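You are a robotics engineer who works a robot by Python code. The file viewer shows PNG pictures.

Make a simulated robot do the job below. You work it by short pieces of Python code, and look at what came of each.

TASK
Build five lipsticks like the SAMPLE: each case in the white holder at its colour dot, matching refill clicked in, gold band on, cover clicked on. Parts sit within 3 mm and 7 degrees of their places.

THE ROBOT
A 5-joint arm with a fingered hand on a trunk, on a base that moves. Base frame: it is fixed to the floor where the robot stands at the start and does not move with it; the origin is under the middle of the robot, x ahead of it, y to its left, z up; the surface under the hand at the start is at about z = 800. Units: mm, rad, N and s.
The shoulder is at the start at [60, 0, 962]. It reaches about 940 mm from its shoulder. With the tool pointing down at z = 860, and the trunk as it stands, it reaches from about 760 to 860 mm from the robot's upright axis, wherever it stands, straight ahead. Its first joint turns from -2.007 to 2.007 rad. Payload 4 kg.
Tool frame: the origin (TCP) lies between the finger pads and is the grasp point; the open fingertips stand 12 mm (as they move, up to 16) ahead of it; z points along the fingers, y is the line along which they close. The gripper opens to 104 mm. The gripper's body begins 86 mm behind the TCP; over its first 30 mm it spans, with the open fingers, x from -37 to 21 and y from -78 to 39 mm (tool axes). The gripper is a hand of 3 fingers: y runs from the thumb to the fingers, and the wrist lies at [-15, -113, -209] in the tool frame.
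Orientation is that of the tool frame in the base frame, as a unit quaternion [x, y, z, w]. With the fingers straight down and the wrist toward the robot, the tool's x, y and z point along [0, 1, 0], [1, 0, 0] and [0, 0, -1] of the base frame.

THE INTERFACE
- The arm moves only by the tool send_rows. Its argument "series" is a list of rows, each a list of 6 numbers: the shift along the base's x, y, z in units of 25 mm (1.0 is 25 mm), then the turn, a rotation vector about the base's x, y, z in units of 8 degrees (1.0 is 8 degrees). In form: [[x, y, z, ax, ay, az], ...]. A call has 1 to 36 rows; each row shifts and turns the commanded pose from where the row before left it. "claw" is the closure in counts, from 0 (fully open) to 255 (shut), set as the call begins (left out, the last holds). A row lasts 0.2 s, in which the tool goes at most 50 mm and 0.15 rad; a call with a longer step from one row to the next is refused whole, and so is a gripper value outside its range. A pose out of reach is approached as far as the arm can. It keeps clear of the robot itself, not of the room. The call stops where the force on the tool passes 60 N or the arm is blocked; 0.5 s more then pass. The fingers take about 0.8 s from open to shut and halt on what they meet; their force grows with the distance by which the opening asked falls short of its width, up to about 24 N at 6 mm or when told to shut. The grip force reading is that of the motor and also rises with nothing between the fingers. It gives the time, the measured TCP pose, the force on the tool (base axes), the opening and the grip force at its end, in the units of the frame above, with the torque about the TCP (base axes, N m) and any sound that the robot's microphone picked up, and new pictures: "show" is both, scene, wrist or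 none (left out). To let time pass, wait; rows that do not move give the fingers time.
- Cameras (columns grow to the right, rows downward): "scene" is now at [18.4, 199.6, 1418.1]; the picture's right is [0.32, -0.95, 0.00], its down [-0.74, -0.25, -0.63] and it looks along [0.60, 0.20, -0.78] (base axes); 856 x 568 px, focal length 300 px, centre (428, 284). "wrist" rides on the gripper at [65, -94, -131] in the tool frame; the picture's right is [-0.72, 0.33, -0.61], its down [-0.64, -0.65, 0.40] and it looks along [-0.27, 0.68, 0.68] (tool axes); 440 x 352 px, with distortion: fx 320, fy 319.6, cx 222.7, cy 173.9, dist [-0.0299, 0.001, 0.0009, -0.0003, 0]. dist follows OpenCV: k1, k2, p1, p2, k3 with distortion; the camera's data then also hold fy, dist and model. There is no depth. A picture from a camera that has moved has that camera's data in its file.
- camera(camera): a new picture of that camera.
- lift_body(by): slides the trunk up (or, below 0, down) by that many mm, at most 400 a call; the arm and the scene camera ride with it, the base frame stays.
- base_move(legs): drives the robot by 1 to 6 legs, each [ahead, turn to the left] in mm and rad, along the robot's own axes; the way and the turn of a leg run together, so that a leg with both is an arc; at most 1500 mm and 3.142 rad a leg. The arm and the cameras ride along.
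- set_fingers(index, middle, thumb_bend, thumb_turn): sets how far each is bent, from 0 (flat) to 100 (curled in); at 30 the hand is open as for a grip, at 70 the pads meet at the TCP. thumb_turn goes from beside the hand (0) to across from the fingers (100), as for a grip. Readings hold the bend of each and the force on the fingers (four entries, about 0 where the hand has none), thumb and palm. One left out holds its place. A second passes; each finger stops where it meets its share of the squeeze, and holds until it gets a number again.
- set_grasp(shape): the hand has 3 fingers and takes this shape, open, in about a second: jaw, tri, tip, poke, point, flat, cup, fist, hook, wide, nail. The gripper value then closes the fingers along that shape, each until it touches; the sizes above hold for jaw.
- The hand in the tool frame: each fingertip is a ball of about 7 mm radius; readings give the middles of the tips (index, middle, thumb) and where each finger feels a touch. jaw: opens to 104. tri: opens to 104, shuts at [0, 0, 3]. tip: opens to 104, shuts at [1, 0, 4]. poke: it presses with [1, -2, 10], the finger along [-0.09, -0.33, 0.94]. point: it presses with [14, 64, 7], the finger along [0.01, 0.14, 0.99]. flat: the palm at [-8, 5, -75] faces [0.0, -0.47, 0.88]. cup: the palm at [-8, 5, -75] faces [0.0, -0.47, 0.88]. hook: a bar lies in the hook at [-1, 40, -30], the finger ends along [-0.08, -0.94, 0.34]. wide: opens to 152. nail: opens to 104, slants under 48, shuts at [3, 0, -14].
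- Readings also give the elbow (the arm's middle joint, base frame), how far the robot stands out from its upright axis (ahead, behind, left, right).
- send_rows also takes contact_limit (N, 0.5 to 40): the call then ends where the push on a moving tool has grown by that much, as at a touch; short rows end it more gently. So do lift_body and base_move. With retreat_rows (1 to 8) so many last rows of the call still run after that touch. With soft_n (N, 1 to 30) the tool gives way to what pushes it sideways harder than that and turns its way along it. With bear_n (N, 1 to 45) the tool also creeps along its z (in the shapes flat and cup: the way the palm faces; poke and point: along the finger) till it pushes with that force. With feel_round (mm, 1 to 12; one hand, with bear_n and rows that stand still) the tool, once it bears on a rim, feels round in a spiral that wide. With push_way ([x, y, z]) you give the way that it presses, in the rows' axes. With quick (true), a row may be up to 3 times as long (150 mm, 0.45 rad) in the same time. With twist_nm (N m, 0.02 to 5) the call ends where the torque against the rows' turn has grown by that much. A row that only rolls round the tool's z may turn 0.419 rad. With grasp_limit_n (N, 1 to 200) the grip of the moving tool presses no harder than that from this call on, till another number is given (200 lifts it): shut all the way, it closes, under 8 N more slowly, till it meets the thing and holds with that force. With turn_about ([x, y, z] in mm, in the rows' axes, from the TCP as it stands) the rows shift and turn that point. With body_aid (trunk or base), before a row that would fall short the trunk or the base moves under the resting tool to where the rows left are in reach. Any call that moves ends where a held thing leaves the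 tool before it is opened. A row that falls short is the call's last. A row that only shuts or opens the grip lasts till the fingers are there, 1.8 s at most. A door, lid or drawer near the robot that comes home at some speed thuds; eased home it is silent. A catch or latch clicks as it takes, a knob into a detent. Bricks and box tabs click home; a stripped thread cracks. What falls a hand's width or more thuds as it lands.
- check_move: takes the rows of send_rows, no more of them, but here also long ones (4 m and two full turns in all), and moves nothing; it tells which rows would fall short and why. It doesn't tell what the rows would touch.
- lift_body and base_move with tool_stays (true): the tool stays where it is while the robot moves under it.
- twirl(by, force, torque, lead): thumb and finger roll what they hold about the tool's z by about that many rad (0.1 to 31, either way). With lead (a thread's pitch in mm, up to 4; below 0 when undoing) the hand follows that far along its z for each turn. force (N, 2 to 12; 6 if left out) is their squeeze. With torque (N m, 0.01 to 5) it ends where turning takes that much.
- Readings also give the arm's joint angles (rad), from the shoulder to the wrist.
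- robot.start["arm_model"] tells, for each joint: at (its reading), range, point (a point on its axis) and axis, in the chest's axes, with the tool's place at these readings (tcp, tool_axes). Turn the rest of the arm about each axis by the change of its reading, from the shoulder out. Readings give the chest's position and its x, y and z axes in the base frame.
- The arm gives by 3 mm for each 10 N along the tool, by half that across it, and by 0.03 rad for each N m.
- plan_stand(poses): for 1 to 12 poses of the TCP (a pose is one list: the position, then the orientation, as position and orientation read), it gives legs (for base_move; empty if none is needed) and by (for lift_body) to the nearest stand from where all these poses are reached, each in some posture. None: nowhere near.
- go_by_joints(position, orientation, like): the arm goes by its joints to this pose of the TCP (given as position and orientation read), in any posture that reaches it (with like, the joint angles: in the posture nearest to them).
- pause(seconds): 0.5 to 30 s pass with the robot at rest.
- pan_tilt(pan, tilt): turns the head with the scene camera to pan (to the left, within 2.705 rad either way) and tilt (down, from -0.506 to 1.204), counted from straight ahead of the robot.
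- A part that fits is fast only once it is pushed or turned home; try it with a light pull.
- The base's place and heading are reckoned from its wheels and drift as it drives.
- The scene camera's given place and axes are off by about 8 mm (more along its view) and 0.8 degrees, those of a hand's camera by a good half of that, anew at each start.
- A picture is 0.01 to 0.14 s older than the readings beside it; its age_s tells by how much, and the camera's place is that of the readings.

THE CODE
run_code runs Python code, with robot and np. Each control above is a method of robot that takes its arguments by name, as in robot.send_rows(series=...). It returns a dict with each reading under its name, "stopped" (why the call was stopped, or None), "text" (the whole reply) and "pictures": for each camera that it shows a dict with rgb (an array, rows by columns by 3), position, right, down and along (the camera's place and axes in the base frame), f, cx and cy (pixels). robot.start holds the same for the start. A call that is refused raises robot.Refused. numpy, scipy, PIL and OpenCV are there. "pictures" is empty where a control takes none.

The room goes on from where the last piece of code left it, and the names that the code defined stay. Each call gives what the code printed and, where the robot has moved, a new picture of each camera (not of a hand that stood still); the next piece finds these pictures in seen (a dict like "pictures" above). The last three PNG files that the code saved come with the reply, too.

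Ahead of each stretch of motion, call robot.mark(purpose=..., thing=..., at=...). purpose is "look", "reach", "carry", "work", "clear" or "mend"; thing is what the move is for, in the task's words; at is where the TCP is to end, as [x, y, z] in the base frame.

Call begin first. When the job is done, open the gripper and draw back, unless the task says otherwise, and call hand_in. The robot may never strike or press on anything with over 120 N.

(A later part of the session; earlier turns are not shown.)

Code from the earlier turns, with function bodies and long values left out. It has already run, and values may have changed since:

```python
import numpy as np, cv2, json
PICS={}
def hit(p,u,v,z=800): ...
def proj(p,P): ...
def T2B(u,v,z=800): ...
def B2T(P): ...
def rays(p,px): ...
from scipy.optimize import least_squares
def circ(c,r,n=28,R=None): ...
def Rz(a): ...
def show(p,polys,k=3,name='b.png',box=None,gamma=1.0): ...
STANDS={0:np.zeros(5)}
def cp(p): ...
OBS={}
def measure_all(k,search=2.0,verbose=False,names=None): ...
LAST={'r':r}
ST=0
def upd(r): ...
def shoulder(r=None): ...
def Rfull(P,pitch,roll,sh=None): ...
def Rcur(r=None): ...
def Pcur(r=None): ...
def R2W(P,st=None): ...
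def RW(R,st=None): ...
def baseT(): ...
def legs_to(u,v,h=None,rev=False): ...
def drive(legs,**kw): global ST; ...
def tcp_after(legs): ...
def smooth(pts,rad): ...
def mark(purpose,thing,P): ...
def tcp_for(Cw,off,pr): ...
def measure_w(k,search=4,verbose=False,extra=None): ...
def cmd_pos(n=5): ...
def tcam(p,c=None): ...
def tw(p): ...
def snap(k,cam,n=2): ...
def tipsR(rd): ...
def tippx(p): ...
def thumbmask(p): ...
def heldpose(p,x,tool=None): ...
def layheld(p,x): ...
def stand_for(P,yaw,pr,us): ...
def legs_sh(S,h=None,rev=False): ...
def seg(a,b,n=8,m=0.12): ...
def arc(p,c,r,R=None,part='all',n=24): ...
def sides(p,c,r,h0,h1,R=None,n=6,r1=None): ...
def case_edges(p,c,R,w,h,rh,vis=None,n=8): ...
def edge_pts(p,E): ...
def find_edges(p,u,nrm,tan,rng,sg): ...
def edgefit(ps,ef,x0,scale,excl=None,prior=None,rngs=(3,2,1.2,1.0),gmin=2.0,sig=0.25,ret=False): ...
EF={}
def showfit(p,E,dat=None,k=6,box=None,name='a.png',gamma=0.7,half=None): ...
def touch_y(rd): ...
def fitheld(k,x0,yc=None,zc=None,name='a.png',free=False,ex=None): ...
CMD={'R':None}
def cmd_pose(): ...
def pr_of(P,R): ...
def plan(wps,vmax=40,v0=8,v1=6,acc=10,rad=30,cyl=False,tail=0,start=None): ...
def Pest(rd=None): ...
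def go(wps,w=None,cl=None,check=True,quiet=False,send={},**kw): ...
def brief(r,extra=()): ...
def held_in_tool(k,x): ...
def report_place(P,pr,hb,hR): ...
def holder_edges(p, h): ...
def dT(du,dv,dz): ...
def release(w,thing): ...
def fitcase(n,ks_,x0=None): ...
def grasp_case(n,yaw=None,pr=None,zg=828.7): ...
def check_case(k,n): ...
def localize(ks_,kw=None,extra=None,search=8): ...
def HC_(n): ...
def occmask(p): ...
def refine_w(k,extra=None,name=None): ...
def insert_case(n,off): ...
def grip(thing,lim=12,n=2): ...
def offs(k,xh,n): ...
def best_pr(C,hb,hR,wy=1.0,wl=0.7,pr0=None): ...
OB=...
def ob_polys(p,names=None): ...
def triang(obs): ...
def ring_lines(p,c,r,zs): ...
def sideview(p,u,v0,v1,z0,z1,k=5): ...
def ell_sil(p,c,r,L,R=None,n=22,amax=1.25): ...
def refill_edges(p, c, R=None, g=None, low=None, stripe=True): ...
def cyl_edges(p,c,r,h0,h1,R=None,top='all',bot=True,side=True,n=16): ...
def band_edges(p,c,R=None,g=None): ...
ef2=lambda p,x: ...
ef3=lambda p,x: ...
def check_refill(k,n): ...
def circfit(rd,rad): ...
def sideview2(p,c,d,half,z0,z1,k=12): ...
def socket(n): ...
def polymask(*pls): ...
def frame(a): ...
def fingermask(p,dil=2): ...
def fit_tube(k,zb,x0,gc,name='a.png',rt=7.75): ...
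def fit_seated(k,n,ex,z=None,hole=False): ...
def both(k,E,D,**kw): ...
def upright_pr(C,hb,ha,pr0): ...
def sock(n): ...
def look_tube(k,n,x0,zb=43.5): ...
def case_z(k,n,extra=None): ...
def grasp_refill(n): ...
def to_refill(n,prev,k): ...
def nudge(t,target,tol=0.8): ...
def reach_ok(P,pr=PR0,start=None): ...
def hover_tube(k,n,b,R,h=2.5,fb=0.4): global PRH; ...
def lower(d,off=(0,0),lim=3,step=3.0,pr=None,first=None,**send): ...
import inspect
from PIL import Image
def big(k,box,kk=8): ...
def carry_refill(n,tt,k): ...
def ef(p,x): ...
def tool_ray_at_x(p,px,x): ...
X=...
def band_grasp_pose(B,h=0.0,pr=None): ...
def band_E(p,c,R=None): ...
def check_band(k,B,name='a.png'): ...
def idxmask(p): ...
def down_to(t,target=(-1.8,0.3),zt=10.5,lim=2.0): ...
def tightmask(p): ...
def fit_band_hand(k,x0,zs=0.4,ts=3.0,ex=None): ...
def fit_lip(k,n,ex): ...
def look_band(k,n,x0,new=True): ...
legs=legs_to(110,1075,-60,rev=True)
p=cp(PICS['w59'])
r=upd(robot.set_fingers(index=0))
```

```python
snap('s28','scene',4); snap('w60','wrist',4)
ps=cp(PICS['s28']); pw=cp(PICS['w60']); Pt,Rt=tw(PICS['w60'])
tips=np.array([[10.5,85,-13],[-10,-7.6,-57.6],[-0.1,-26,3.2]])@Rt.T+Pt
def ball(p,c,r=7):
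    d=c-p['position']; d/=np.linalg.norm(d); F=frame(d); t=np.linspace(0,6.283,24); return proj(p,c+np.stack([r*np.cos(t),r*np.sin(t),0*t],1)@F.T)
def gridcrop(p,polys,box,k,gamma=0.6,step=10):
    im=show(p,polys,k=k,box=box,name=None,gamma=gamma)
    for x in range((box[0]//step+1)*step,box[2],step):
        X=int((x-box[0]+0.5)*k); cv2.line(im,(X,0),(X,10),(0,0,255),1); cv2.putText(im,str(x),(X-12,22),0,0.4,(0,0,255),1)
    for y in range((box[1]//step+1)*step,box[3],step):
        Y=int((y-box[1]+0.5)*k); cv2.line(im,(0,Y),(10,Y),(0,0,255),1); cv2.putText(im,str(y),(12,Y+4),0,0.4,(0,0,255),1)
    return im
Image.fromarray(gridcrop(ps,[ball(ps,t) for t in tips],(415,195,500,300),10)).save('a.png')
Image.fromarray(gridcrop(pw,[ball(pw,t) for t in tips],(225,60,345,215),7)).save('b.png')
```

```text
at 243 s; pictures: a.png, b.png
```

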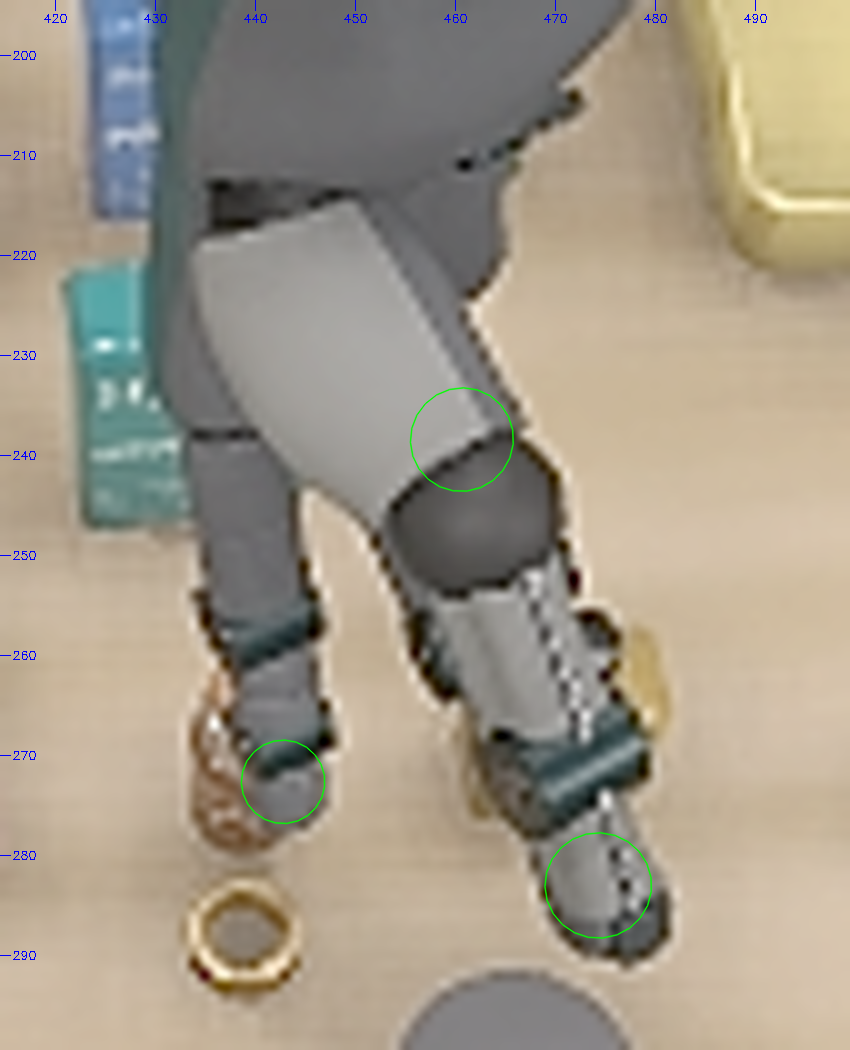

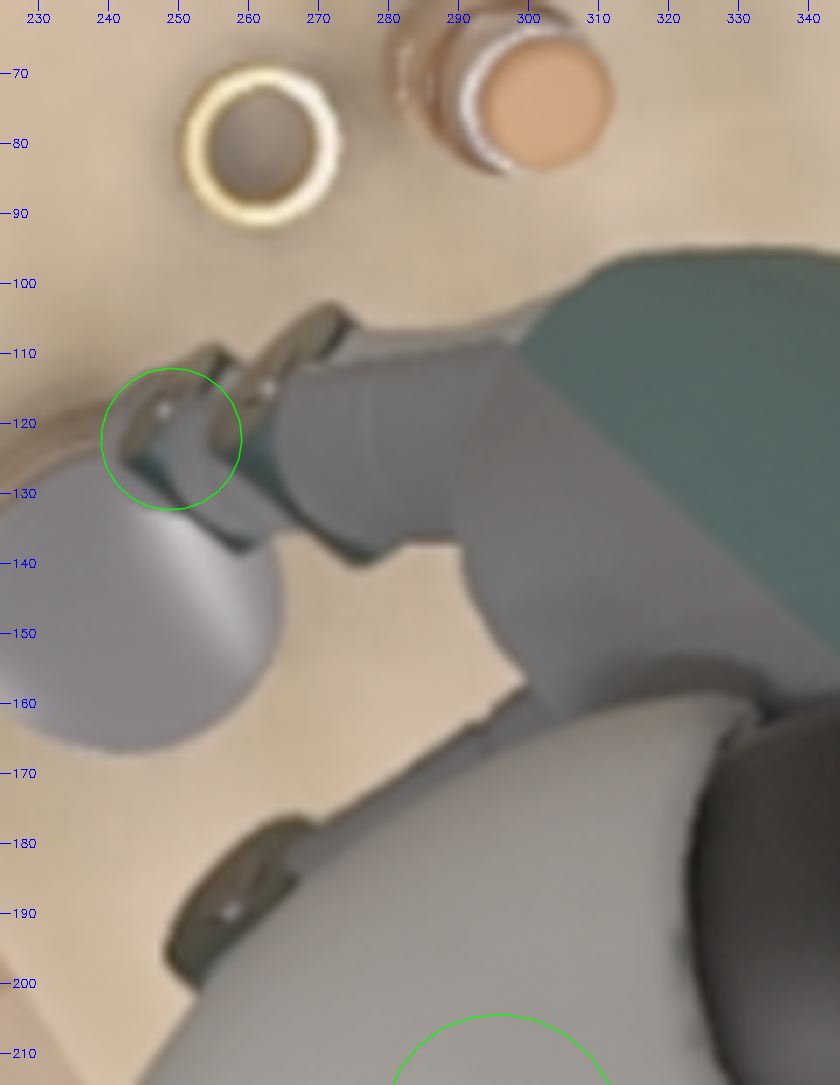

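```python
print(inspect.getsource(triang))
def tri2(a,b):
    o1=ps['position']; d1=rays(ps,np.array([a],float))[0]; o2=pw['position']; d2=rays(pw,np.array([b],float))[0]
    t=np.linalg.lstsq(np.stack([d1,-d2],1),o2-o1,rcond=None)[0]; X1=o1+t[0]*d1; X2=o2+t[1]*d2
    return (((X1+X2)/2-Pt)@Rt).round(1),np.linalg.norm(X1-X2).round(1)
print('PIP near disc',tri2((434.8,256),(264.3,114)),'DIP near disc',tri2((437.8,268.3),(249.5,117)))
print('PIP',tri2((440.2,256.3),(272.5,122.5)),'DIP',tri2((442.5,268),(256,124.5)))
print('mid PIP disc',tri2((457.3,260),(258,187)))
for px in [(264.3,114),(249.5,117),(258,187)]: print(px,[tool_ray_at_x(pw,px,x).round(0).tolist() for x in (22,19,16,0,-3)])
# bands
def fit_band(pl,B,ex=None,rngs=(6,4,2,1.2,1),zs=0.3):
    c=B2T(B); ef=lambda p,x:band_E(p,T2B(*x))
    x=edgefit(pl,ef,c,[1,1,1],ex,lambda x:np.array([(x[2]-c[2])/zs]),rngs=rngs); return x
for nm,px in [('A',(438.7,288.3)),('open',(517.3,241.7)),('B',(403,262))]:
    X=hit(ps,np.array([px]),804.5)[0]; X[2]=800
    x=fit_band([ps],X,rngs=(2,1.2,1)); print(nm,'scene',B2T(X).round(1),x.round(1),EF['n'],round(EF['rms'],2))
X=hit(pw,np.array([[262,80.5]]),808.4)[0]; print('A wrist',B2T(X).round(1))
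```

```text
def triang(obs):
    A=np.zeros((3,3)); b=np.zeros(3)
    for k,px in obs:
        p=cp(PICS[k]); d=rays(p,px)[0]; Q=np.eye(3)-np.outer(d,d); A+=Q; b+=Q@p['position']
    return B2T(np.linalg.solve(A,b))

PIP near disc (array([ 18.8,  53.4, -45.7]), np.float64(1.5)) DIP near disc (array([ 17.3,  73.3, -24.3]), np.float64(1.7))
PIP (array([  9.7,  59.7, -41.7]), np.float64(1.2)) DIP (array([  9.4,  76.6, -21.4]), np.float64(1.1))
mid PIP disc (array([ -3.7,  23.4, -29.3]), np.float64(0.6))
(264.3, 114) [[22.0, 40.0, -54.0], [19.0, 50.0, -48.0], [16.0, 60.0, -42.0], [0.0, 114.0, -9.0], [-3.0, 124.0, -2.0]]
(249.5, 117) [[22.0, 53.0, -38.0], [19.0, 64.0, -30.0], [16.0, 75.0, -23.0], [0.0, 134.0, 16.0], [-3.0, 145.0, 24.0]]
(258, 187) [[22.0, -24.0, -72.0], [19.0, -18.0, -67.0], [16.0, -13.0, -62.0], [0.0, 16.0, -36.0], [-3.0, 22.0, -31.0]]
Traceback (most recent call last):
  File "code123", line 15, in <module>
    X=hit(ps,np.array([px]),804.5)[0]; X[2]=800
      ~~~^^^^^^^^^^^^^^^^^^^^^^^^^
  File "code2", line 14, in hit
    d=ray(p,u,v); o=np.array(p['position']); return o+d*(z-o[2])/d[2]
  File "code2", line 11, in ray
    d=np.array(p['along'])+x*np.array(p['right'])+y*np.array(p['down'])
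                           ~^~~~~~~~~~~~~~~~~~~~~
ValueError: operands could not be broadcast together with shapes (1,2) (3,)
at 243 s; pictures: none, as the robot has not moved
```

```python
def hitp(p,px,z):
    d=rays(p,np.array([px],float))[0]; o=p['position']; return o+d*(z-o[2])/d[2]
for nm,px in [('A',(438.7,288.3)),('open',(517.3,241.7))]:
    X=hitp(ps,px,804.5); X[2]=800
    x=fit_band([ps],X,rngs=(2,1.2,1)); print(nm,'scene',B2T(X).round(1),x.round(1),EF['n'],round(EF['rms'],2))
X=hitp(pw,(262,80.5),808.4); X[2]=800; print('A wrist',B2T(X).round(1),fit_band([pw],X,rngs=(2,1.2,1)).round(1))
# same things from earlier, well localised pictures
for k in ['s15','s16','s17','s19','s20','s22','w25','w26','w28','w29','w31','w20']:
    p=cp(PICS[k]); out=[]
    for nm,B in [('A',T2B(516,1152,800)),('B',T2B(588,1223.5,800)),('O',T2B(600,958,800))]:
        q=proj(p,B[None])[0]; H,W=p['rgb'].shape[:2]
        if not(12<q[0]<W-12 and 12<q[1]<H-12): continue
        try:
            x=fit_band([p],B,rngs=(2,1.2,1)); out.append((nm,x[:2].round(1).tolist(),EF['n'],round(EF['rms'],2)))
        except Exception as e: pass
    print(k,out)
measure_all('s28',8,True); measure_w('w60',12,True)
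```

```text
A scene [ 511.2 1146.4  800. ] [ 511.  1145.9  800. ] 64 0.13
open scene [600.1 951.4 800. ] [602.1 951.8 800. ] 62 0.19
A wrist [ 512.3 1145.8  800. ] [ 512.3 1146.4  800.1]
s15 [('A', [515.7, 1152.4], 64, 0.16), ('B', [588.3, 1222.3], 61, 0.24), ('O', [602.1, 956.9], 59, 0.27)]
s16 [('A', [515.7, 1152.4], 64, 0.16), ('B', [588.9, 1222.4], 61, 0.26), ('O', [598.3, 954.8], 62, 0.23)]
s17 [('A', [515.7, 1152.3], 64, 0.18), ('B', [588.8, 1222.3], 60, 0.24), ('O', [603.0, 959.3], 61, 0.3)]
s19 [('A', [515.7, 1153.2], 61, 0.12), ('B', [589.3, 1223.0], 63, 0.22), ('O', [602.5, 958.6], 63, 0.29)]
s20 [('A', [516.2, 1153.2], 64, 0.12), ('B', [589.5, 1223.6], 59, 0.35), ('O', [597.5, 954.5], 28, 0.34)]
s22 [('A', [516.2, 1153.3], 62, 0.13), ('B', [588.7, 1224.1], 60, 0.23), ('O', [602.7, 959.2], 63, 0.24)]
w25 [('A', [516.5, 1152.4], 51, 0.21), ('B', [589.6, 1223.5], 52, 0.2), ('O', [600.5, 959.1], 4, 0.19)]
w26 [('A', [516.9, 1151.8], 59, 0.23), ('B', [588.4, 1223.1], 9, 0.11)]
w28 [('A', [515.9, 1152.3], 7, 0.22), ('B', [587.7, 1221.9], 24, 0.16)]
w29 [('A', [516.5, 1152.0], 31, 0.26), ('B', [586.7, 1223.8], 25, 0.28)]
w31 [('A', [517.9, 1152.0], 40, 0.2), ('B', [587.9, 1222.8], 53, 0.47), ('O', [598.7, 958.5], 37, 0.19)]
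w20 [('O', [598.9, 957.7], 33, 0.27)]
s28 P_pink [ 0.8 -1.2] 1.0 0.5 0.17 True
s28 P_purple [1.6 1.5] 1.15 12.3 0.22 False
s28 P_teal [6.1 4.2] 1.02 0.9 0.33 False
s28 P_cream [ 0.5 -1.3] 0.88 1.1 0.16 True
s28 P_brown [ 6.2 -4.3] 1.72 10.9 0.2 False
s28 P_black [-7.9 -1.6] 0.86 1.2 0.06 False
s28 P_red [13.8 -4.4] 1.69 11.7 0.35 False
s28 P_tan [-1.3  0.5] 0.98 0.6 0.16 True
s28 P_green [-1.1 -4.2] 1.0 0.5 0.28 False
s28 P_orange [-6.6 -0.1] 1.15 31.8 0.4 False
s28 D_red [-5.2 -8.2] 2.17 11.0 0.53 False
s28 D_pink [-9.9  3. ] 1.01 1.3 0.19 True
s28 D_orange [ 6.  -0.7] 1.0 0.6 0.45 False
at 243 s; pictures: none, as the robot has not moved
```

```python
for key in [k for k in OBS if k[0] in ('s28','w60')]: OBS.pop(key)
FE={'jar':(466,1106,23,38),'pinkcap':(465,1284,13.5,27),'redcap':(465,1340,11,27),'cream':(714,1210,23,68),'tantop':(548,1148,8,61)}
def fit_top(pl,f,free=False,sh=(0,0)):
    ef=lambda p,x:[arc(p,T2B(x[0],x[1],x[3]),x[2],None,'all',24)]
    x0=np.array([f[0]+sh[0],f[1]+sh[1],f[2],800+f[3]],float)
    x=edgefit(pl,ef,x0,[1,1,.5,1],None,lambda x:np.array([(x[2]-x0[2])/(1 if free else .2),(x[3]-x0[3])/(3 if free else .05)]),rngs=(2.5,2,1.2,1)); return x
REF={}
for n,f in FE.items():
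    x=fit_top([cp(PICS[k]) for k in ('s15','s17','s22','s20')],f,True); REF[n]=(x[0],x[1],x[2],x[3]-800); print(n,x.round(1),EF['n'],round(EF['rms'],2))
def rigid_fix(pairs,st=None):
    """pairs: (measured uv, true uv, weight) -> update stand"""
    st=ST if st is None else st
    m=np.array([T2B(*a,0.)[:2] for a,b,w in pairs]); t=np.array([T2B(*b,0.)[:2] for a,b,w in pairs]); w=np.array([p_[2] for p_ in pairs])
    S=STANDS[st]; c=S[3:5]+S[:2]
    f=lambda x:(((m-c)@Rz(np.radians(x[2]))[:2,:2].T+c+x[:2]-t)*w[:,None]).ravel()
    o=least_squares(f,np.zeros(3),loss='soft_l1'); S[:3]+=o.x; print('fix',o.x.round(2),'res',(o.fun.reshape(-1,2)/w[:,None]).round(1).tolist())
pairs=[((511.0,1145.9),(516.0,1152.7),1),((602.1,951.8),(602.6,958.7),1)]
for n,f in REF.items():
    if n=='tantop': continue
    x=fit_top([ps],f,False,(-5.5,-6.5)); print(n,(x[:2]-f[:2]).round(1),EF['n'],round(EF['rms'],2)); pairs.append((x[:2],f[:2],0.7))
rigid_fix(pairs)
ps=cp(PICS['s28']); pw=cp(PICS['w60']); print('base',baseT().round(1),'shoulder',B2T(R2W(shoulder())).round(1))
show(ps,ob_polys(ps),k=5,box=(330,140,590,340),name='a.png',gamma=0.7); show(pw,ob_polys(pw),k=3,name='b.png',gamma=0.7);
```

```text
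jar [ 464.3 1106.3   24.3  838.9] 88 0.15
pinkcap [ 463.3 1282.6   13.   828.9] 96 0.08
redcap [ 463.1 1336.9   10.6  828.5] 96 0.11
cream [ 712.  1209.7   24.1  869. ] 94 0.12
tantop [ 547.2 1147.2    9.5  860.1] 71 0.17
jar [-4.3 -6.6] 24 0.13
pinkcap [-4.7 -6.3] 24 0.07
redcap [-5.  -6.1] 24 0.14
cream [-4.7 -5.9] 24 0.25
fix [-2.92  9.74 -0.43] res [[-0.7, -0.8], [2.2, 0.4], [-0.7, -0.1], [-0.1, 0.7], [-0.2, 0.9], [0.2, -0.8]]
base [ 110.5 1077.5  -60.1] shoulder [ 140.5 1025.5  962.3]
at 243 s; pictures: a.png, b.png
```

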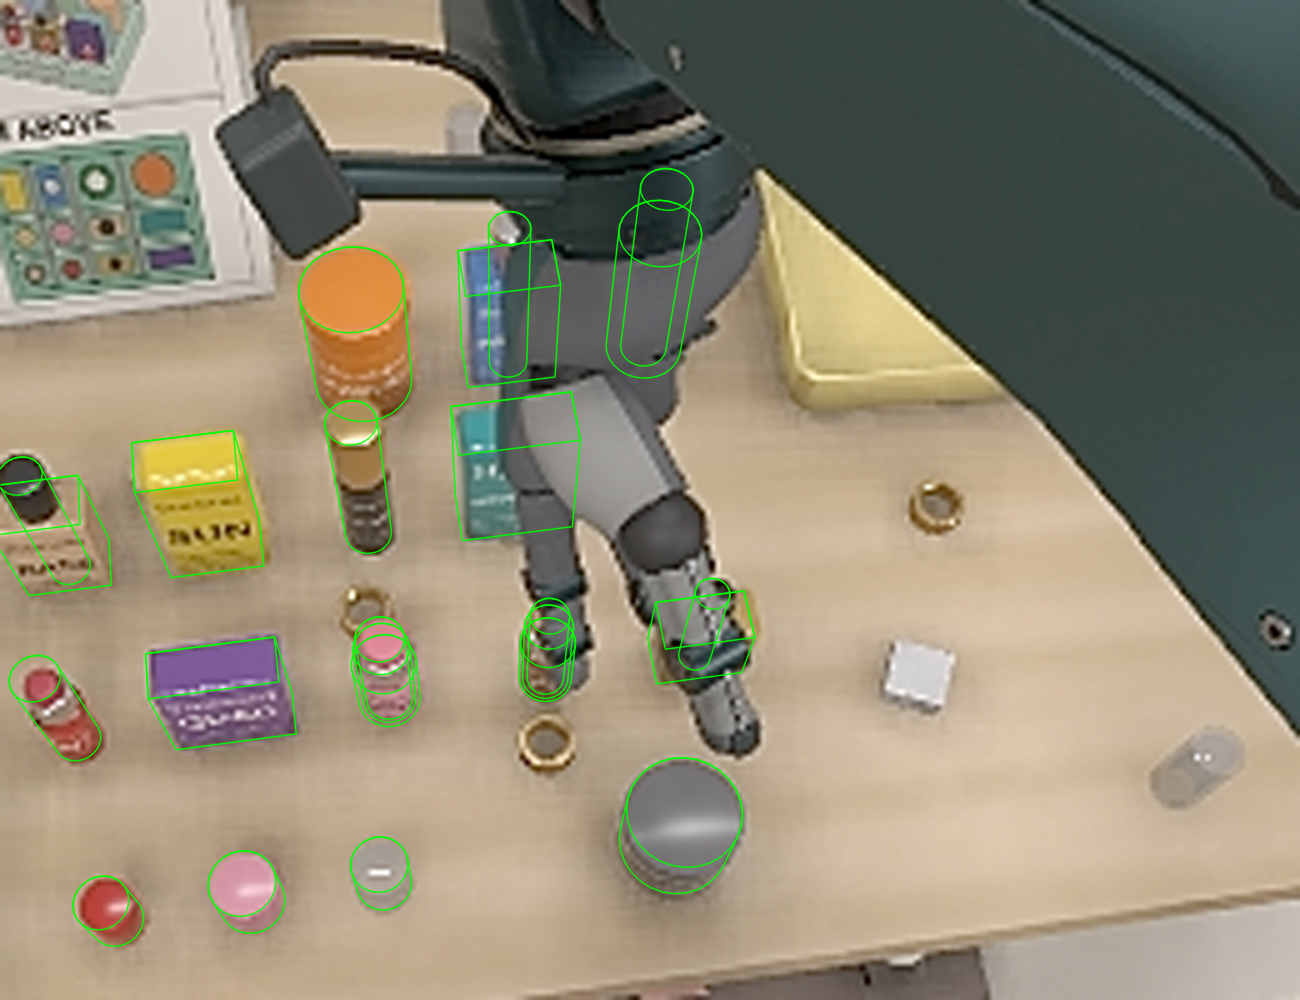

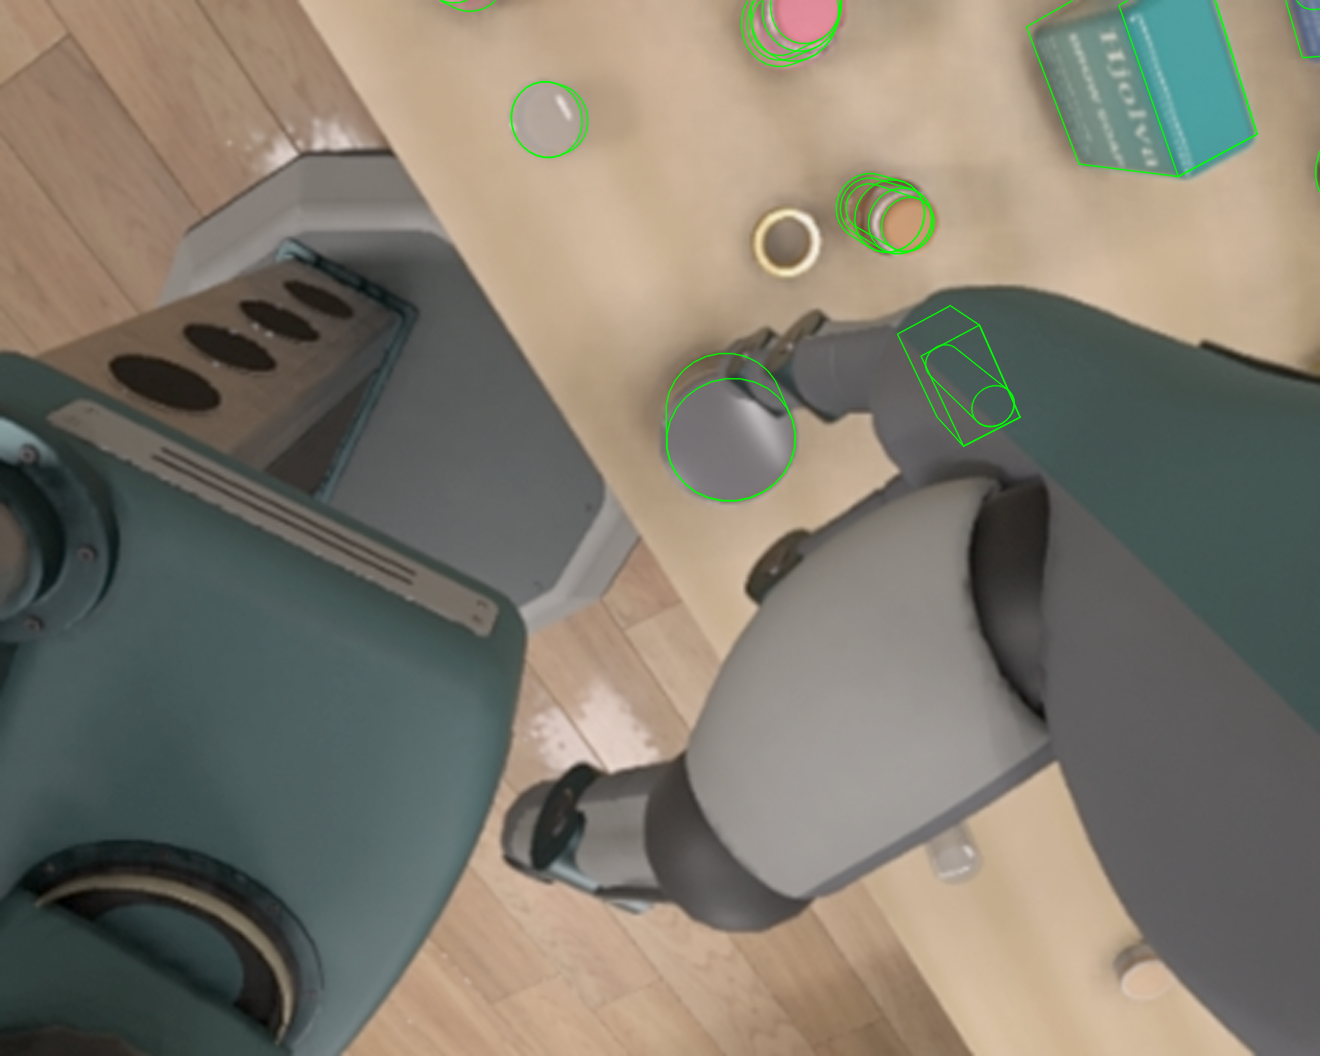

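```python
S10=STANDS[ST].copy()
OB['tanstick']=[(548,1148,11.7,38),(548,1148,10.3,52),(548,1148,9.5,61)]
OB['jar']=[(465,1106,24.3,39)]
X=hitp(ps,(513.8,274.8),811); print('silver pan',B2T(X).round(1)); sp=B2T(X)
OB['silver']=[(sp[0],sp[1],17,12)]
OB['cover465']=[(465,893,11,42)]
OB['openband']=[(602.6,958.7,12.1,9)]
def chain(pts,n=5):
    out=[]
    for a,b in zip(pts[:-1],pts[1:]):
        for t in np.linspace(0,1,n,endpoint=False): out.append(np.array(a,float)*(1-t)+np.array(b,float)*t)
    return out+[np.array(pts[-1],float)]
PALM=chain([(11,28,-66,13),(10,18,-95,16),(8,-10,-110,18),(8,-40,-120,18)])+chain([(-15,28,-66,13),(-14,18,-95,16),(-14,-10,-110,18),(-14,-40,-120,18)])
WRIST=chain([(-8,-50,-135,32),(-15,-113,-209,48)])+[np.array([65,-94,-131,24.])]
def thumb(y): # y of the tip
    s=(-y-23)/36
    return chain([(0,y,3.5,8.5),(0,y-7-2*s,-14,10.5),(0,-38-10*s,-48,13.5),(6,-20,-85,18)])
HPOINT=np.array(chain([(10.5,85,-13,7),(9.5,75,-23,8.5),(9.7,57,-43.5,10),(10,28,-66,12)])+chain([(-12,28,-66,12),(-12,23,-29.5,10),(-11,0,-42,9),(-10,-7.6,-57.6,7)])+PALM+thumb(-26)+WRIST)
def sdf(XT,skip=()):
    best=np.full(len(XT),1e9); who=np.array(['']*len(XT),object)
    for n,L in OB.items():
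        if n in skip: continue
        for o in L:
            if len(o)==4: dh=np.hypot(XT[:,0]-o[0],XT[:,1]-o[1])-o[2]; h=o[3]
            else:
                a=np.maximum(o[0]-XT[:,0],XT[:,0]-o[1]); b=np.maximum(o[2]-XT[:,1],XT[:,1]-o[3]); dh=np.hypot(np.maximum(a,0),np.maximum(b,0))+np.minimum(np.maximum(a,b),0); h=o[4]
            dz=XT[:,2]-800-h; d=np.hypot(np.maximum(dh,0),np.maximum(dz,0))+np.minimum(np.maximum(dh,dz),0)
            m=d<best; best[m]=d[m]; who[m]=n
    return best,who
def clear(P,R,H,skip=()):
    XT=B2T(R2W(P)+H[:,:3]@RW(R).T); d,w=sdf(XT,skip); d=d-H[:,3]; i=d.argmin(); return round(d[i],1),w[i],H[i,:3].round(0).tolist()
tipT=np.array([10.5,85,-13.])
def clear_tip(uvz,pr):
    P=tcp_for(T2B(*uvz),tipT,pr); return clear(P,Rfull(P,*pr)[0],HPOINT)
pathB=[(588.7,v,807.7) for v in np.arange(1223.3,1030,-8.)]
pathA=[(516.3,1152.7,807.7),(514,1140,807.7),(513,1125,807.7),(513,1100,807.7),(513,1085,807.7),(505,1060,807.7)]
for nm,path in (('A',pathA),('B',pathB)):
    res=[]
    for pit in range(-64,-29,3):
        for rol in range(-60,61,10):
            pr=np.radians([pit,rol]); c=min(clear_tip(q,pr)[:2] for q in path[::1 if nm=='A' else 2]); res.append((c[0],pit,rol,c[1]))
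    res.sort(reverse=True); print(nm,res[:10]); print([r_ for r_ in res if r_[2]==0])
```

```text
silver pan [520.5 988.2 811. ]
A [(np.float64(12.1), -34, -50, 'jar'), (np.float64(12.0), -34, -60, 'tanstick'), (np.float64(11.9), -37, -30, 'jar'), (np.float64(11.9), -37, -40, 'tanstick'), (np.float64(11.5), -34, -40, 'jar'), (np.float64(11.5), -40, 40, 'jar'), (np.float64(11.5), -40, 30, 'jar'), (np.float64(11.5), -40, 20, 'jar'), (np.float64(11.5), -43, 60, 'tanstick'), (np.float64(11.5), -43, 50, 'tanstick')]
[(np.float64(11.2), -40, 0, 'jar'), (np.float64(10.6), -43, 0, 'tanstick'), (np.float64(9.2), -37, 0, 'jar'), (np.float64(9.1), -46, 0, 'tanstick'), (np.float64(7.2), -49, 0, 'tanstick'), (np.float64(7.0), -34, 0, 'jar'), (np.float64(5.3), -52, 0, 'tanstick'), (np.float64(4.8), -31, 0, 'jar'), (np.float64(3.0), -55, 0, 'tanstick'), (np.float64(0.5), -58, 0, 'tanstick'), (np.float64(-1.8), -61, 0, 'tanstick'), (np.float64(-3.8), -64, 0, 'tanstick')]
B [(np.float64(3.6), -43, -20, 'polish'), (np.float64(2.5), -34, -60, 'polish'), (np.float64(1.4), -46, -20, 'mascara'), (np.float64(1.0), -40, -20, 'polish'), (np.float64(0.9), -49, -10, 'mascara'), (np.float64(0.7), -55, 20, 'mascara'), (np.float64(0.5), -34, -30, 'tanstick'), (np.float64(0.2), -52, 10, 'polish'), (np.float64(0.2), -52, 0, 'mascara'), (np.float64(0.1), -43, -30, 'tanstick')]
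[(np.float64(0.2), -52, 0, 'mascara'), (np.float64(-0.1), -49, 0, 'polish'), (np.float64(-3.4), -46, 0, 'polish'), (np.float64(-3.8), -55, 0, 'mascara'), (np.float64(-6.7), -43, 0, 'polish'), (np.float64(-8.1), -58, 0, 'mascara'), (np.float64(-9.8), -40, 0, 'polish'), (np.float64(-11.7), -61, 0, 'mascara'), (np.float64(-11.8), -37, 0, 'polish'), (np.float64(-13.4), -64, 0, 'mascara'), (np.float64(-14.0), -34, 0, 'polish'), (np.float64(-14.4), -31, 0, 'polish')]
at 243 s; pictures: none, as the robot has not moved
```

```python
def band_clear(u,v): 
    d,w=sdf(np.array([[u,v,803.]])); return round(d[0]-12.1-1.5,1)
print('start',sorted([(clear_tip((588.7,1223.3,807.7),np.radians([pit,rol]))[:2],pit,rol) for pit in range(-58,-29,2) for rol in range(-40,41,10)],reverse=True)[:12])
for rol in (0,-15):
  print('roll',rol)
  for v in (1223.3,1215,1205,1195,1185,1175,1165,1150,1135,1120,1105,1090,1070,1050):
    res=[]
    for u in ([588.7] if v>1220 else range(582,608,2)):
        for pit in range(-58,-33,2):
            c=clear_tip((u,v,807.7),np.radians([pit,rol])); res.append((min(c[0],band_clear(u,v)),u,pit,c[1],c[2]))
    res.sort(reverse=True); print(v,[(float(a[0]),*a[1:4]) for a in res[:3]],res[0][4])
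```

```text
start [((np.float64(14.5), 'pinkstick'), -38, -10), ((np.float64(13.8), 'mascara'), -40, -10), ((np.float64(12.5), 'pinkstick'), -36, -10), ((np.float64(11.6), 'pinkstick'), -42, 0), ((np.float64(11.6), 'mascara'), -44, 0), ((np.float64(11.4), 'pinkstick'), -34, -20), ((np.float64(11.3), 'pinkstick'), -40, 0), ((np.float64(11.1), 'pinkstick'), -38, 0), ((np.float64(11.0), 'tanstick'), -36, -20), ((np.float64(10.9), 'mascara'), -42, -10), ((np.float64(10.6), 'pinkstick'), -36, 0), ((np.float64(10.5), 'pinkstick'), -34, -10)]
roll 0
1223.3 [(11.6, 588.7, -42, 'pinkstick'), (11.6, 588.7, -44, 'mascara'), (11.3, 588.7, -40, 'pinkstick')] [-12.0, 23.0, -30.0]
1215 [(15.0, 592, -38, 'tanstick'), (15.0, 592, -40, 'tanstick'), (15.0, 592, -42, 'mascara')] [-12.0, 14.0, -34.0]
1205 [(13.0, 590, -46, 'tanstick'), (12.9, 596, -42, 'tanstick'), (12.8, 594, -44, 'mascara')] [-12.0, 23.0, -30.0]
1195 [(10.1, 596, -46, 'teal'), (9.9, 598, -44, 'tanstick'), (9.8, 590, -50, 'tanstick')] [-15.0, 28.0, -66.0]
1185 [(8.1, 596, -48, 'tanstick'), (7.9, 602, -44, 'teal'), (7.9, 598, -46, 'tanstick')] [-12.0, 23.0, -30.0]
1175 [(7.4, 600, -46, 'teal'), (7.3, 598, -48, 'teal'), (7.1, 592, -52, 'tanstick')] [-15.0, 28.0, -66.0]
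1165 [(8.7, 598, -46, 'tanstick'), (8.7, 594, -50, 'teal'), (8.6, 596, -48, 'tanstick')] [-12.0, 23.0, -30.0]
1150 [(13.4, 594, -46, 'teal'), (13.2, 594, -44, 'tanstick'), (13.1, 592, -48, 'teal')] [-15.0, 28.0, -66.0]
1135 [(15.2, 590, -50, 'teal'), (15.2, 588, -50, 'polish'), (15.1, 588, -52, 'teal')] [10.0, 40.0, -57.0]
1120 [(10.4, 588, -56, 'polish'), (10.1, 586, -58, 'teal'), (9.8, 590, -54, 'polish')] [-12.0, 23.0, -30.0]
1105 [(12.4, 602, -50, 'polish'), (12.4, 600, -52, 'teal'), (12.1, 598, -54, 'teal')] [-12.0, 23.0, -30.0]
1090 [(22.7, 606, -54, 'teal'), (22.2, 604, -56, 'teal'), (22.0, 606, -56, 'teal')] [11.0, 28.0, -66.0]
1070 [(31.2, 606, -58, 'polish'), (30.4, 604, -56, 'polish'), (30.4, 604, -58, 'polish')] [0.0, -26.0, 4.0]
1050 [(33.9, 606, -42, 'polish'), (33.9, 606, -44, 'polish'), (33.9, 606, -46, 'polish')] [-12.0, 23.0, -30.0]
roll -15
1223.3 [(14.1, 588.7, -38, 'mascara'), (12.9, 588.7, -36, 'pinkstick'), (11.9, 588.7, -40, 'mascara')] [-14.0, 22.0, -83.0]
1215 [(14.1, 590, -40, 'tanstick'), (13.1, 592, -38, 'tanstick'), (13.0, 590, -38, 'tanstick')] [0.0, -27.0, 0.0]
1205 [(11.7, 586, -46, 'tanstick'), (11.3, 594, -40, 'tanstick'), (11.2, 592, -42, 'teal')] [-12.0, 18.0, -32.0]
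1195 [(9.2, 602, -36, 'tanstick'), (9.2, 592, -44, 'teal'), (9.1, 594, -42, 'tanstick')] [-12.0, 14.0, -34.0]
1185 [(9.0, 598, -40, 'tanstick'), (8.7, 600, -38, 'tanstick'), (8.6, 596, -42, 'teal')] [-12.0, 18.0, -32.0]
1175 [(9.4, 598, -40, 'teal'), (9.0, 598, -38, 'tanstick'), (9.0, 596, -42, 'teal')] [-15.0, 28.0, -66.0]
1165 [(12.1, 594, -40, 'tanstick'), (12.0, 592, -42, 'tanstick'), (11.6, 590, -44, 'tanstick')] [-12.0, 18.0, -32.0]
1150 [(16.7, 590, -40, 'tanstick'), (15.6, 590, -38, 'tanstick'), (15.4, 592, -36, 'tanstick')] [10.0, 40.0, -57.0]
1135 [(13.9, 590, -48, 'teal'), (13.7, 592, -46, 'polish'), (13.4, 594, -46, 'teal')] [-15.0, 28.0, -66.0]
1120 [(11.5, 586, -56, 'polish'), (11.4, 594, -50, 'teal'), (11.3, 588, -54, 'polish')] [-12.0, 23.0, -30.0]
1105 [(16.5, 596, -52, 'teal'), (16.2, 598, -50, 'teal'), (16.2, 594, -54, 'teal')] [10.0, 40.0, -57.0]
1090 [(26.4, 600, -54, 'teal'), (26.2, 600, -56, 'teal'), (25.7, 600, -52, 'polish')] [10.0, 40.0, -57.0]
1070 [(32.4, 606, -46, 'polish'), (32.4, 606, -48, 'polish'), (32.4, 606, -50, 'polish')] [-12.0, 23.0, -30.0]
1050 [(33.9, 606, -34, 'polish'), (33.9, 606, -36, 'polish'), (33.9, 606, -38, 'polish')] [10.0, 61.0, -39.0]
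at 243 s; pictures: none, as the robot has not moved
```

```python
def tipwp(u,v,z,pit,rol=0):
    pr=np.radians([pit,rol]); return (tcp_for(T2B(float(u),float(v),float(z)),tipT,pr),pr)
def path_clear(wps,H,skip=(),start=None,**kw):
    k2=dict(kw); k2.update(vmax=4,v0=4,v1=4); 
    P0,Rs0=start or cmd_pose(); out=[]
    sh=shoulder(); pts=[[*P0,*pr_of(P0,Rs0)]]
    for P,pr in wps: pts.append([*P,*(pts[-1][3:] if pr is None else pr)])
    c=smooth(np.array(pts,float),kw.get('rad',30))
    for a,b in zip(c[:-1],c[1:]):
        n=max(1,int(np.linalg.norm((b-a)*[1,1,1,200,200])/4))
        for j in range(n):
            x=a+(b-a)*(j+1)/n; out.append((*clear(x[:3],Rfull(x[:3],x[3],x[4],sh)[0],H,skip),B2T(R2W(x[:3])).round(0).tolist()))
    return min(out)
BA_=np.array([516.6,1152.6])
print(B2T(Pt+Rt@tipT))
wps=[tipwp(*BA_,880,-43),tipwp(*BA_,822,-41)]
c=path_clear(wps,HPOINT,rad=20); print(c); assert c[0]>7
mark('reach','gold band between the bottles',tipwp(*BA_,808.7,-41)[0])
r=go(wps,rad=20,v0=8,vmax=26,v1=2,acc=5)
snap('s29','scene',3); snap('w61','wrist',4)
def tipcheck(ks,kw,B,name='a.png'):
    ps=cp(PICS[ks]); pw=cp(PICS[kw]); Pt,Rt=tw(PICS[kw]); t=Pt+Rt@tipT
    m=np.zeros((352,440),np.uint8); cv2.fillPoly(m,[np.array([[238,112],[254,106],[271,100],[300,92],[330,92],[330,170],[288,142],[274,143],[254,141],[237,130]],np.int32)],1)
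    x=fit_band([pw],B,[m>0],rngs=(3,2,1.2,1)); print('band',x.round(1),'n',EF['n'],round(EF['rms'],2),'tip',B2T(t).round(1))
    a=showfit(pw,band_E(pw,T2B(*x)),EF['dat'][0],k=6,box=(200,55,340,195),name=None)
    q=proj(ps,t[None])[0].astype(int); b_=show(ps,[ball(ps,t),proj(ps,circ(T2B(*x)+[0,0,8.4],12.1))],k=7,box=(q[0]-55,q[1]-80,q[0]+65,q[1]+40),name=None,gamma=0.7)
    Image.fromarray(np.hstack([a,b_])).save(name); return x,B2T(t)
x,t=tipcheck('s29','w61',T2B(*BA_,800.))
```

```text
[ 484.41394553 1147.81370617  944.90004936]
(np.float64(12.1), 'tanstick', [10.0, 75.0, -23.0], [449.0, 1124.0, 868.0])
t 245.7 stop None T [ 447.9 1122.3  868.6] F [-1.0, -0.7, 0.3] w 98.2 g 0.1
   rows 11 err uvz [-1.1 -1.4  0.6] pr [-41.16  -0.16] yaw 14.95
band [ 516.2 1152.4  799.8] n 36 0.26 tip [ 515.5 1151.2  822.3]
at 246 s; pictures: scene, wrist, a.png
```

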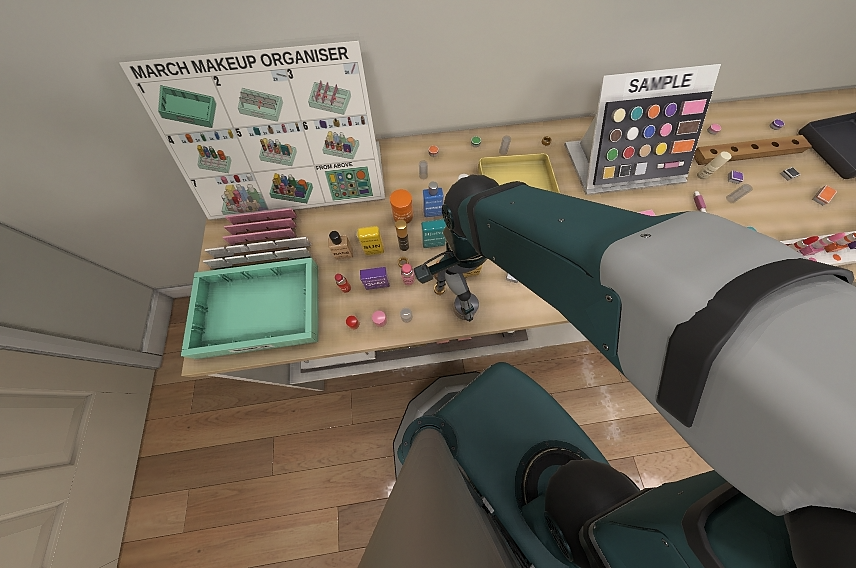

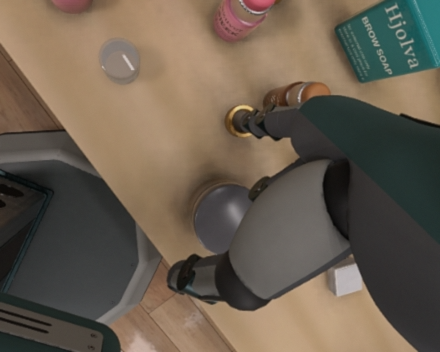

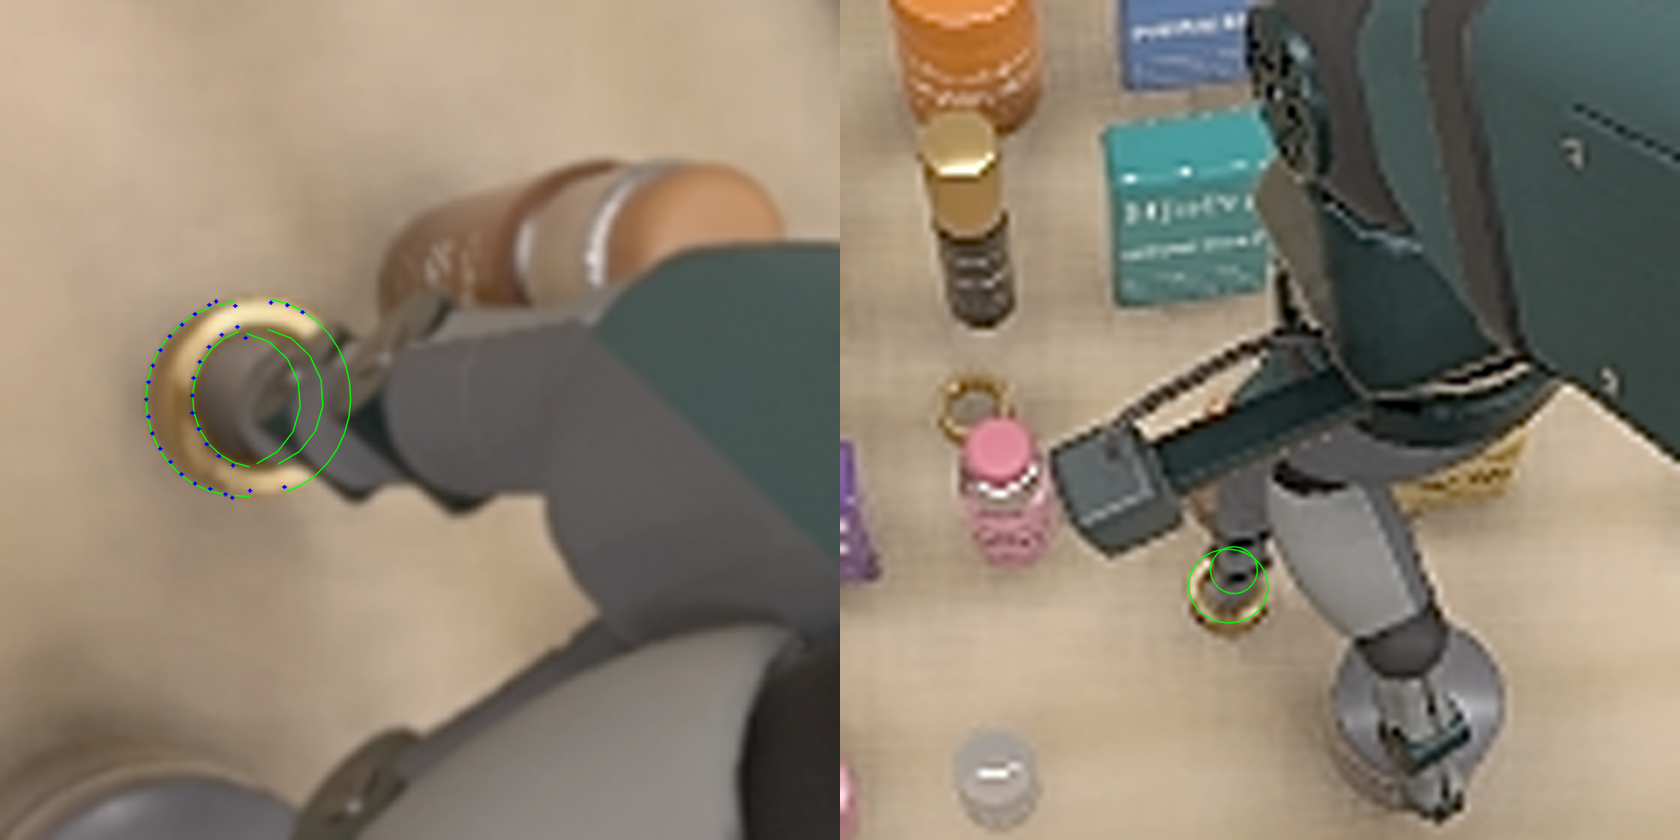

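```python
d=x[:2]-t[:2]
dz=lower(t[2]-809.3,-d*0.8,lim=2,step=3.5,first=3)
r=LAST['r']; print(B2T(R2W(Pest())+RW(Rcur())@tipT).round(1), r['touch'] if 'touch' in r else None)
assert dz>10.5
zc=B2T(R2W(cmd_pos(4).mean(0))+RW(Rcur())@tipT)[2]; zc=max(zc,809.3) if r['stopped'] is None else zc+0.8; print(zc)
wps=[tipwp(513.5,1138,zc,-41),tipwp(513.5,1085,zc,-41),tipwp(503,1055,zc,-41),tipwp(477,1014,zc,-41)]
c=path_clear(wps,HPOINT,rad=14); print(c); assert c[0]>7
mark('work','gold band between the bottles',wps[-1][0])
r=go(wps,rad=14,v0=3,vmax=12,v1=3,acc=2.5)
snap('s30','scene',3); snap('w62','wrist',4)
x,t=tipcheck('s30','w62',T2B(478,1015.,800.))
```

```text
t 247.3 stop None T [ 449.1 1124.4  854.9] F [-0.3, -0.3, -0.1] w 98.3 g 0.1
   rows 6 err uvz [-0.5 -0.2 -0.3] pr [-41.29   0.21] yaw 14.98
went down 12.7 fingers [0.0, 0.0, 0.1, 0.0, 0.1, 0.0]
[ 516.4 1153.3  808.6] None
809.3
(np.float64(12.8), 'tanstick', [10.0, 64.0, -35.0], [447.0, 1118.0, 855.0])
t 250.8 stop None T [ 403.5 1010.2  855.8] F [0.4, -0.7, -0.4] w 99.4 g 0.2
   rows 15 err uvz [-0.1 -1.3  0.5] pr [-40.72  -0.51] yaw -6.04
band [ 479.5 1013.7  799.9] n 24 0.12 tip [ 477.4 1013.4  810.2]
at 251 s; pictures: scene, wrist, a.png
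```

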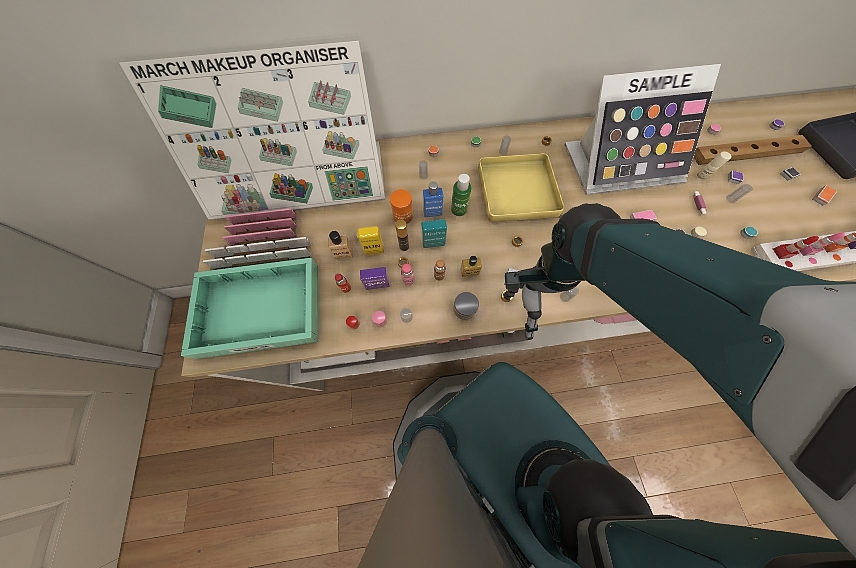

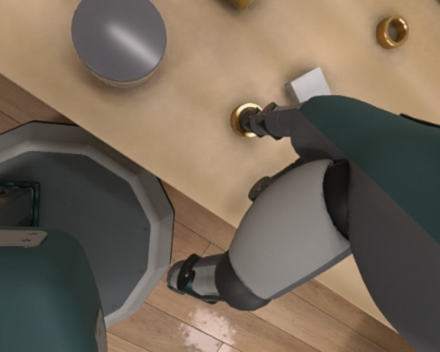

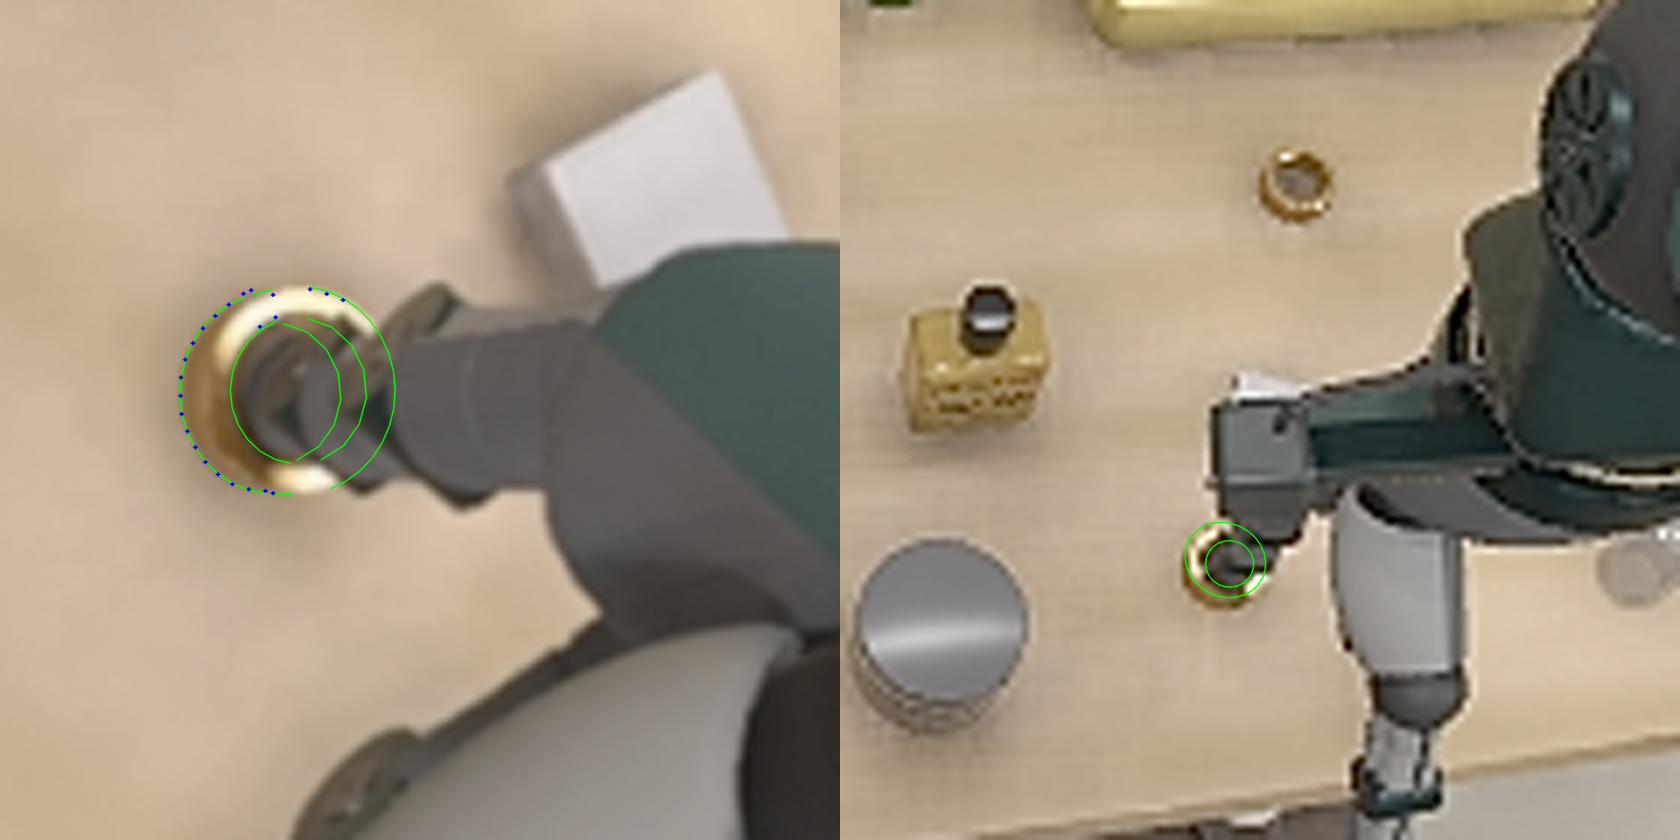

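```python
BAp=T2B(479.5,1013.7,800.)
ps=cp(PICS['s30']); xB=fit_band([ps],T2B(588.7,1223.3,800.),[polymask_s] if False else None,rngs=(1.5,1.2,1)); print('B',xB.round(1))
xO=fit_band([ps,cp(PICS['w62'])],T2B(602.6,958.7,800.),None,rngs=(3,2,1.2,1)); print('O',xO.round(1)); BO=T2B(xO[0],xO[1],800.)
BB_=np.array([588.9,1223.2])
wps=[tipwp(478,1014.5,850,-41),tipwp(500,1060,895,-41,-3),tipwp(*BB_,895,-39,-12),tipwp(*BB_,822,-39,-12)]
c=path_clear(wps,HPOINT,rad=[25,30,26]); print(c); assert c[0]>9
mark('reach','gold band behind the pink stick',tipwp(*BB_,809,-39,-12)[0])
r=go(wps,rad=[25,30,26],v0=6,vmax=34,v1=2,acc=4.5)
snap('s31','scene',3); snap('w63','wrist',4)
x,t=tipcheck('s31','w63',T2B(*BB_,800.))
pw=cp(PICS['w63']); show(pw,ob_polys(pw),k=3,name='b.png',gamma=0.7);
```

```text
B [ 588.7 1222.6  800. ]
O [604.6 957.6 799.7]
(np.float64(18.5), 'pinkstick', [10.0, 75.0, -23.0], [532.0, 1175.0, 865.0])
t 254.5 stop None T [ 531.  1175.8  865.6] F [0.2, 1.0, 0.3] w 107.6 g 0.0
   rows 17 err uvz [-0.5  1.   0.3] pr [-39.13 -11.97] yaw 32.38
band [ 590.  1222.7  799.9] n 31 0.22 tip [ 588.6 1224.6  822.2]
at 255 s; pictures: scene, wrist, a.png, b.png
```

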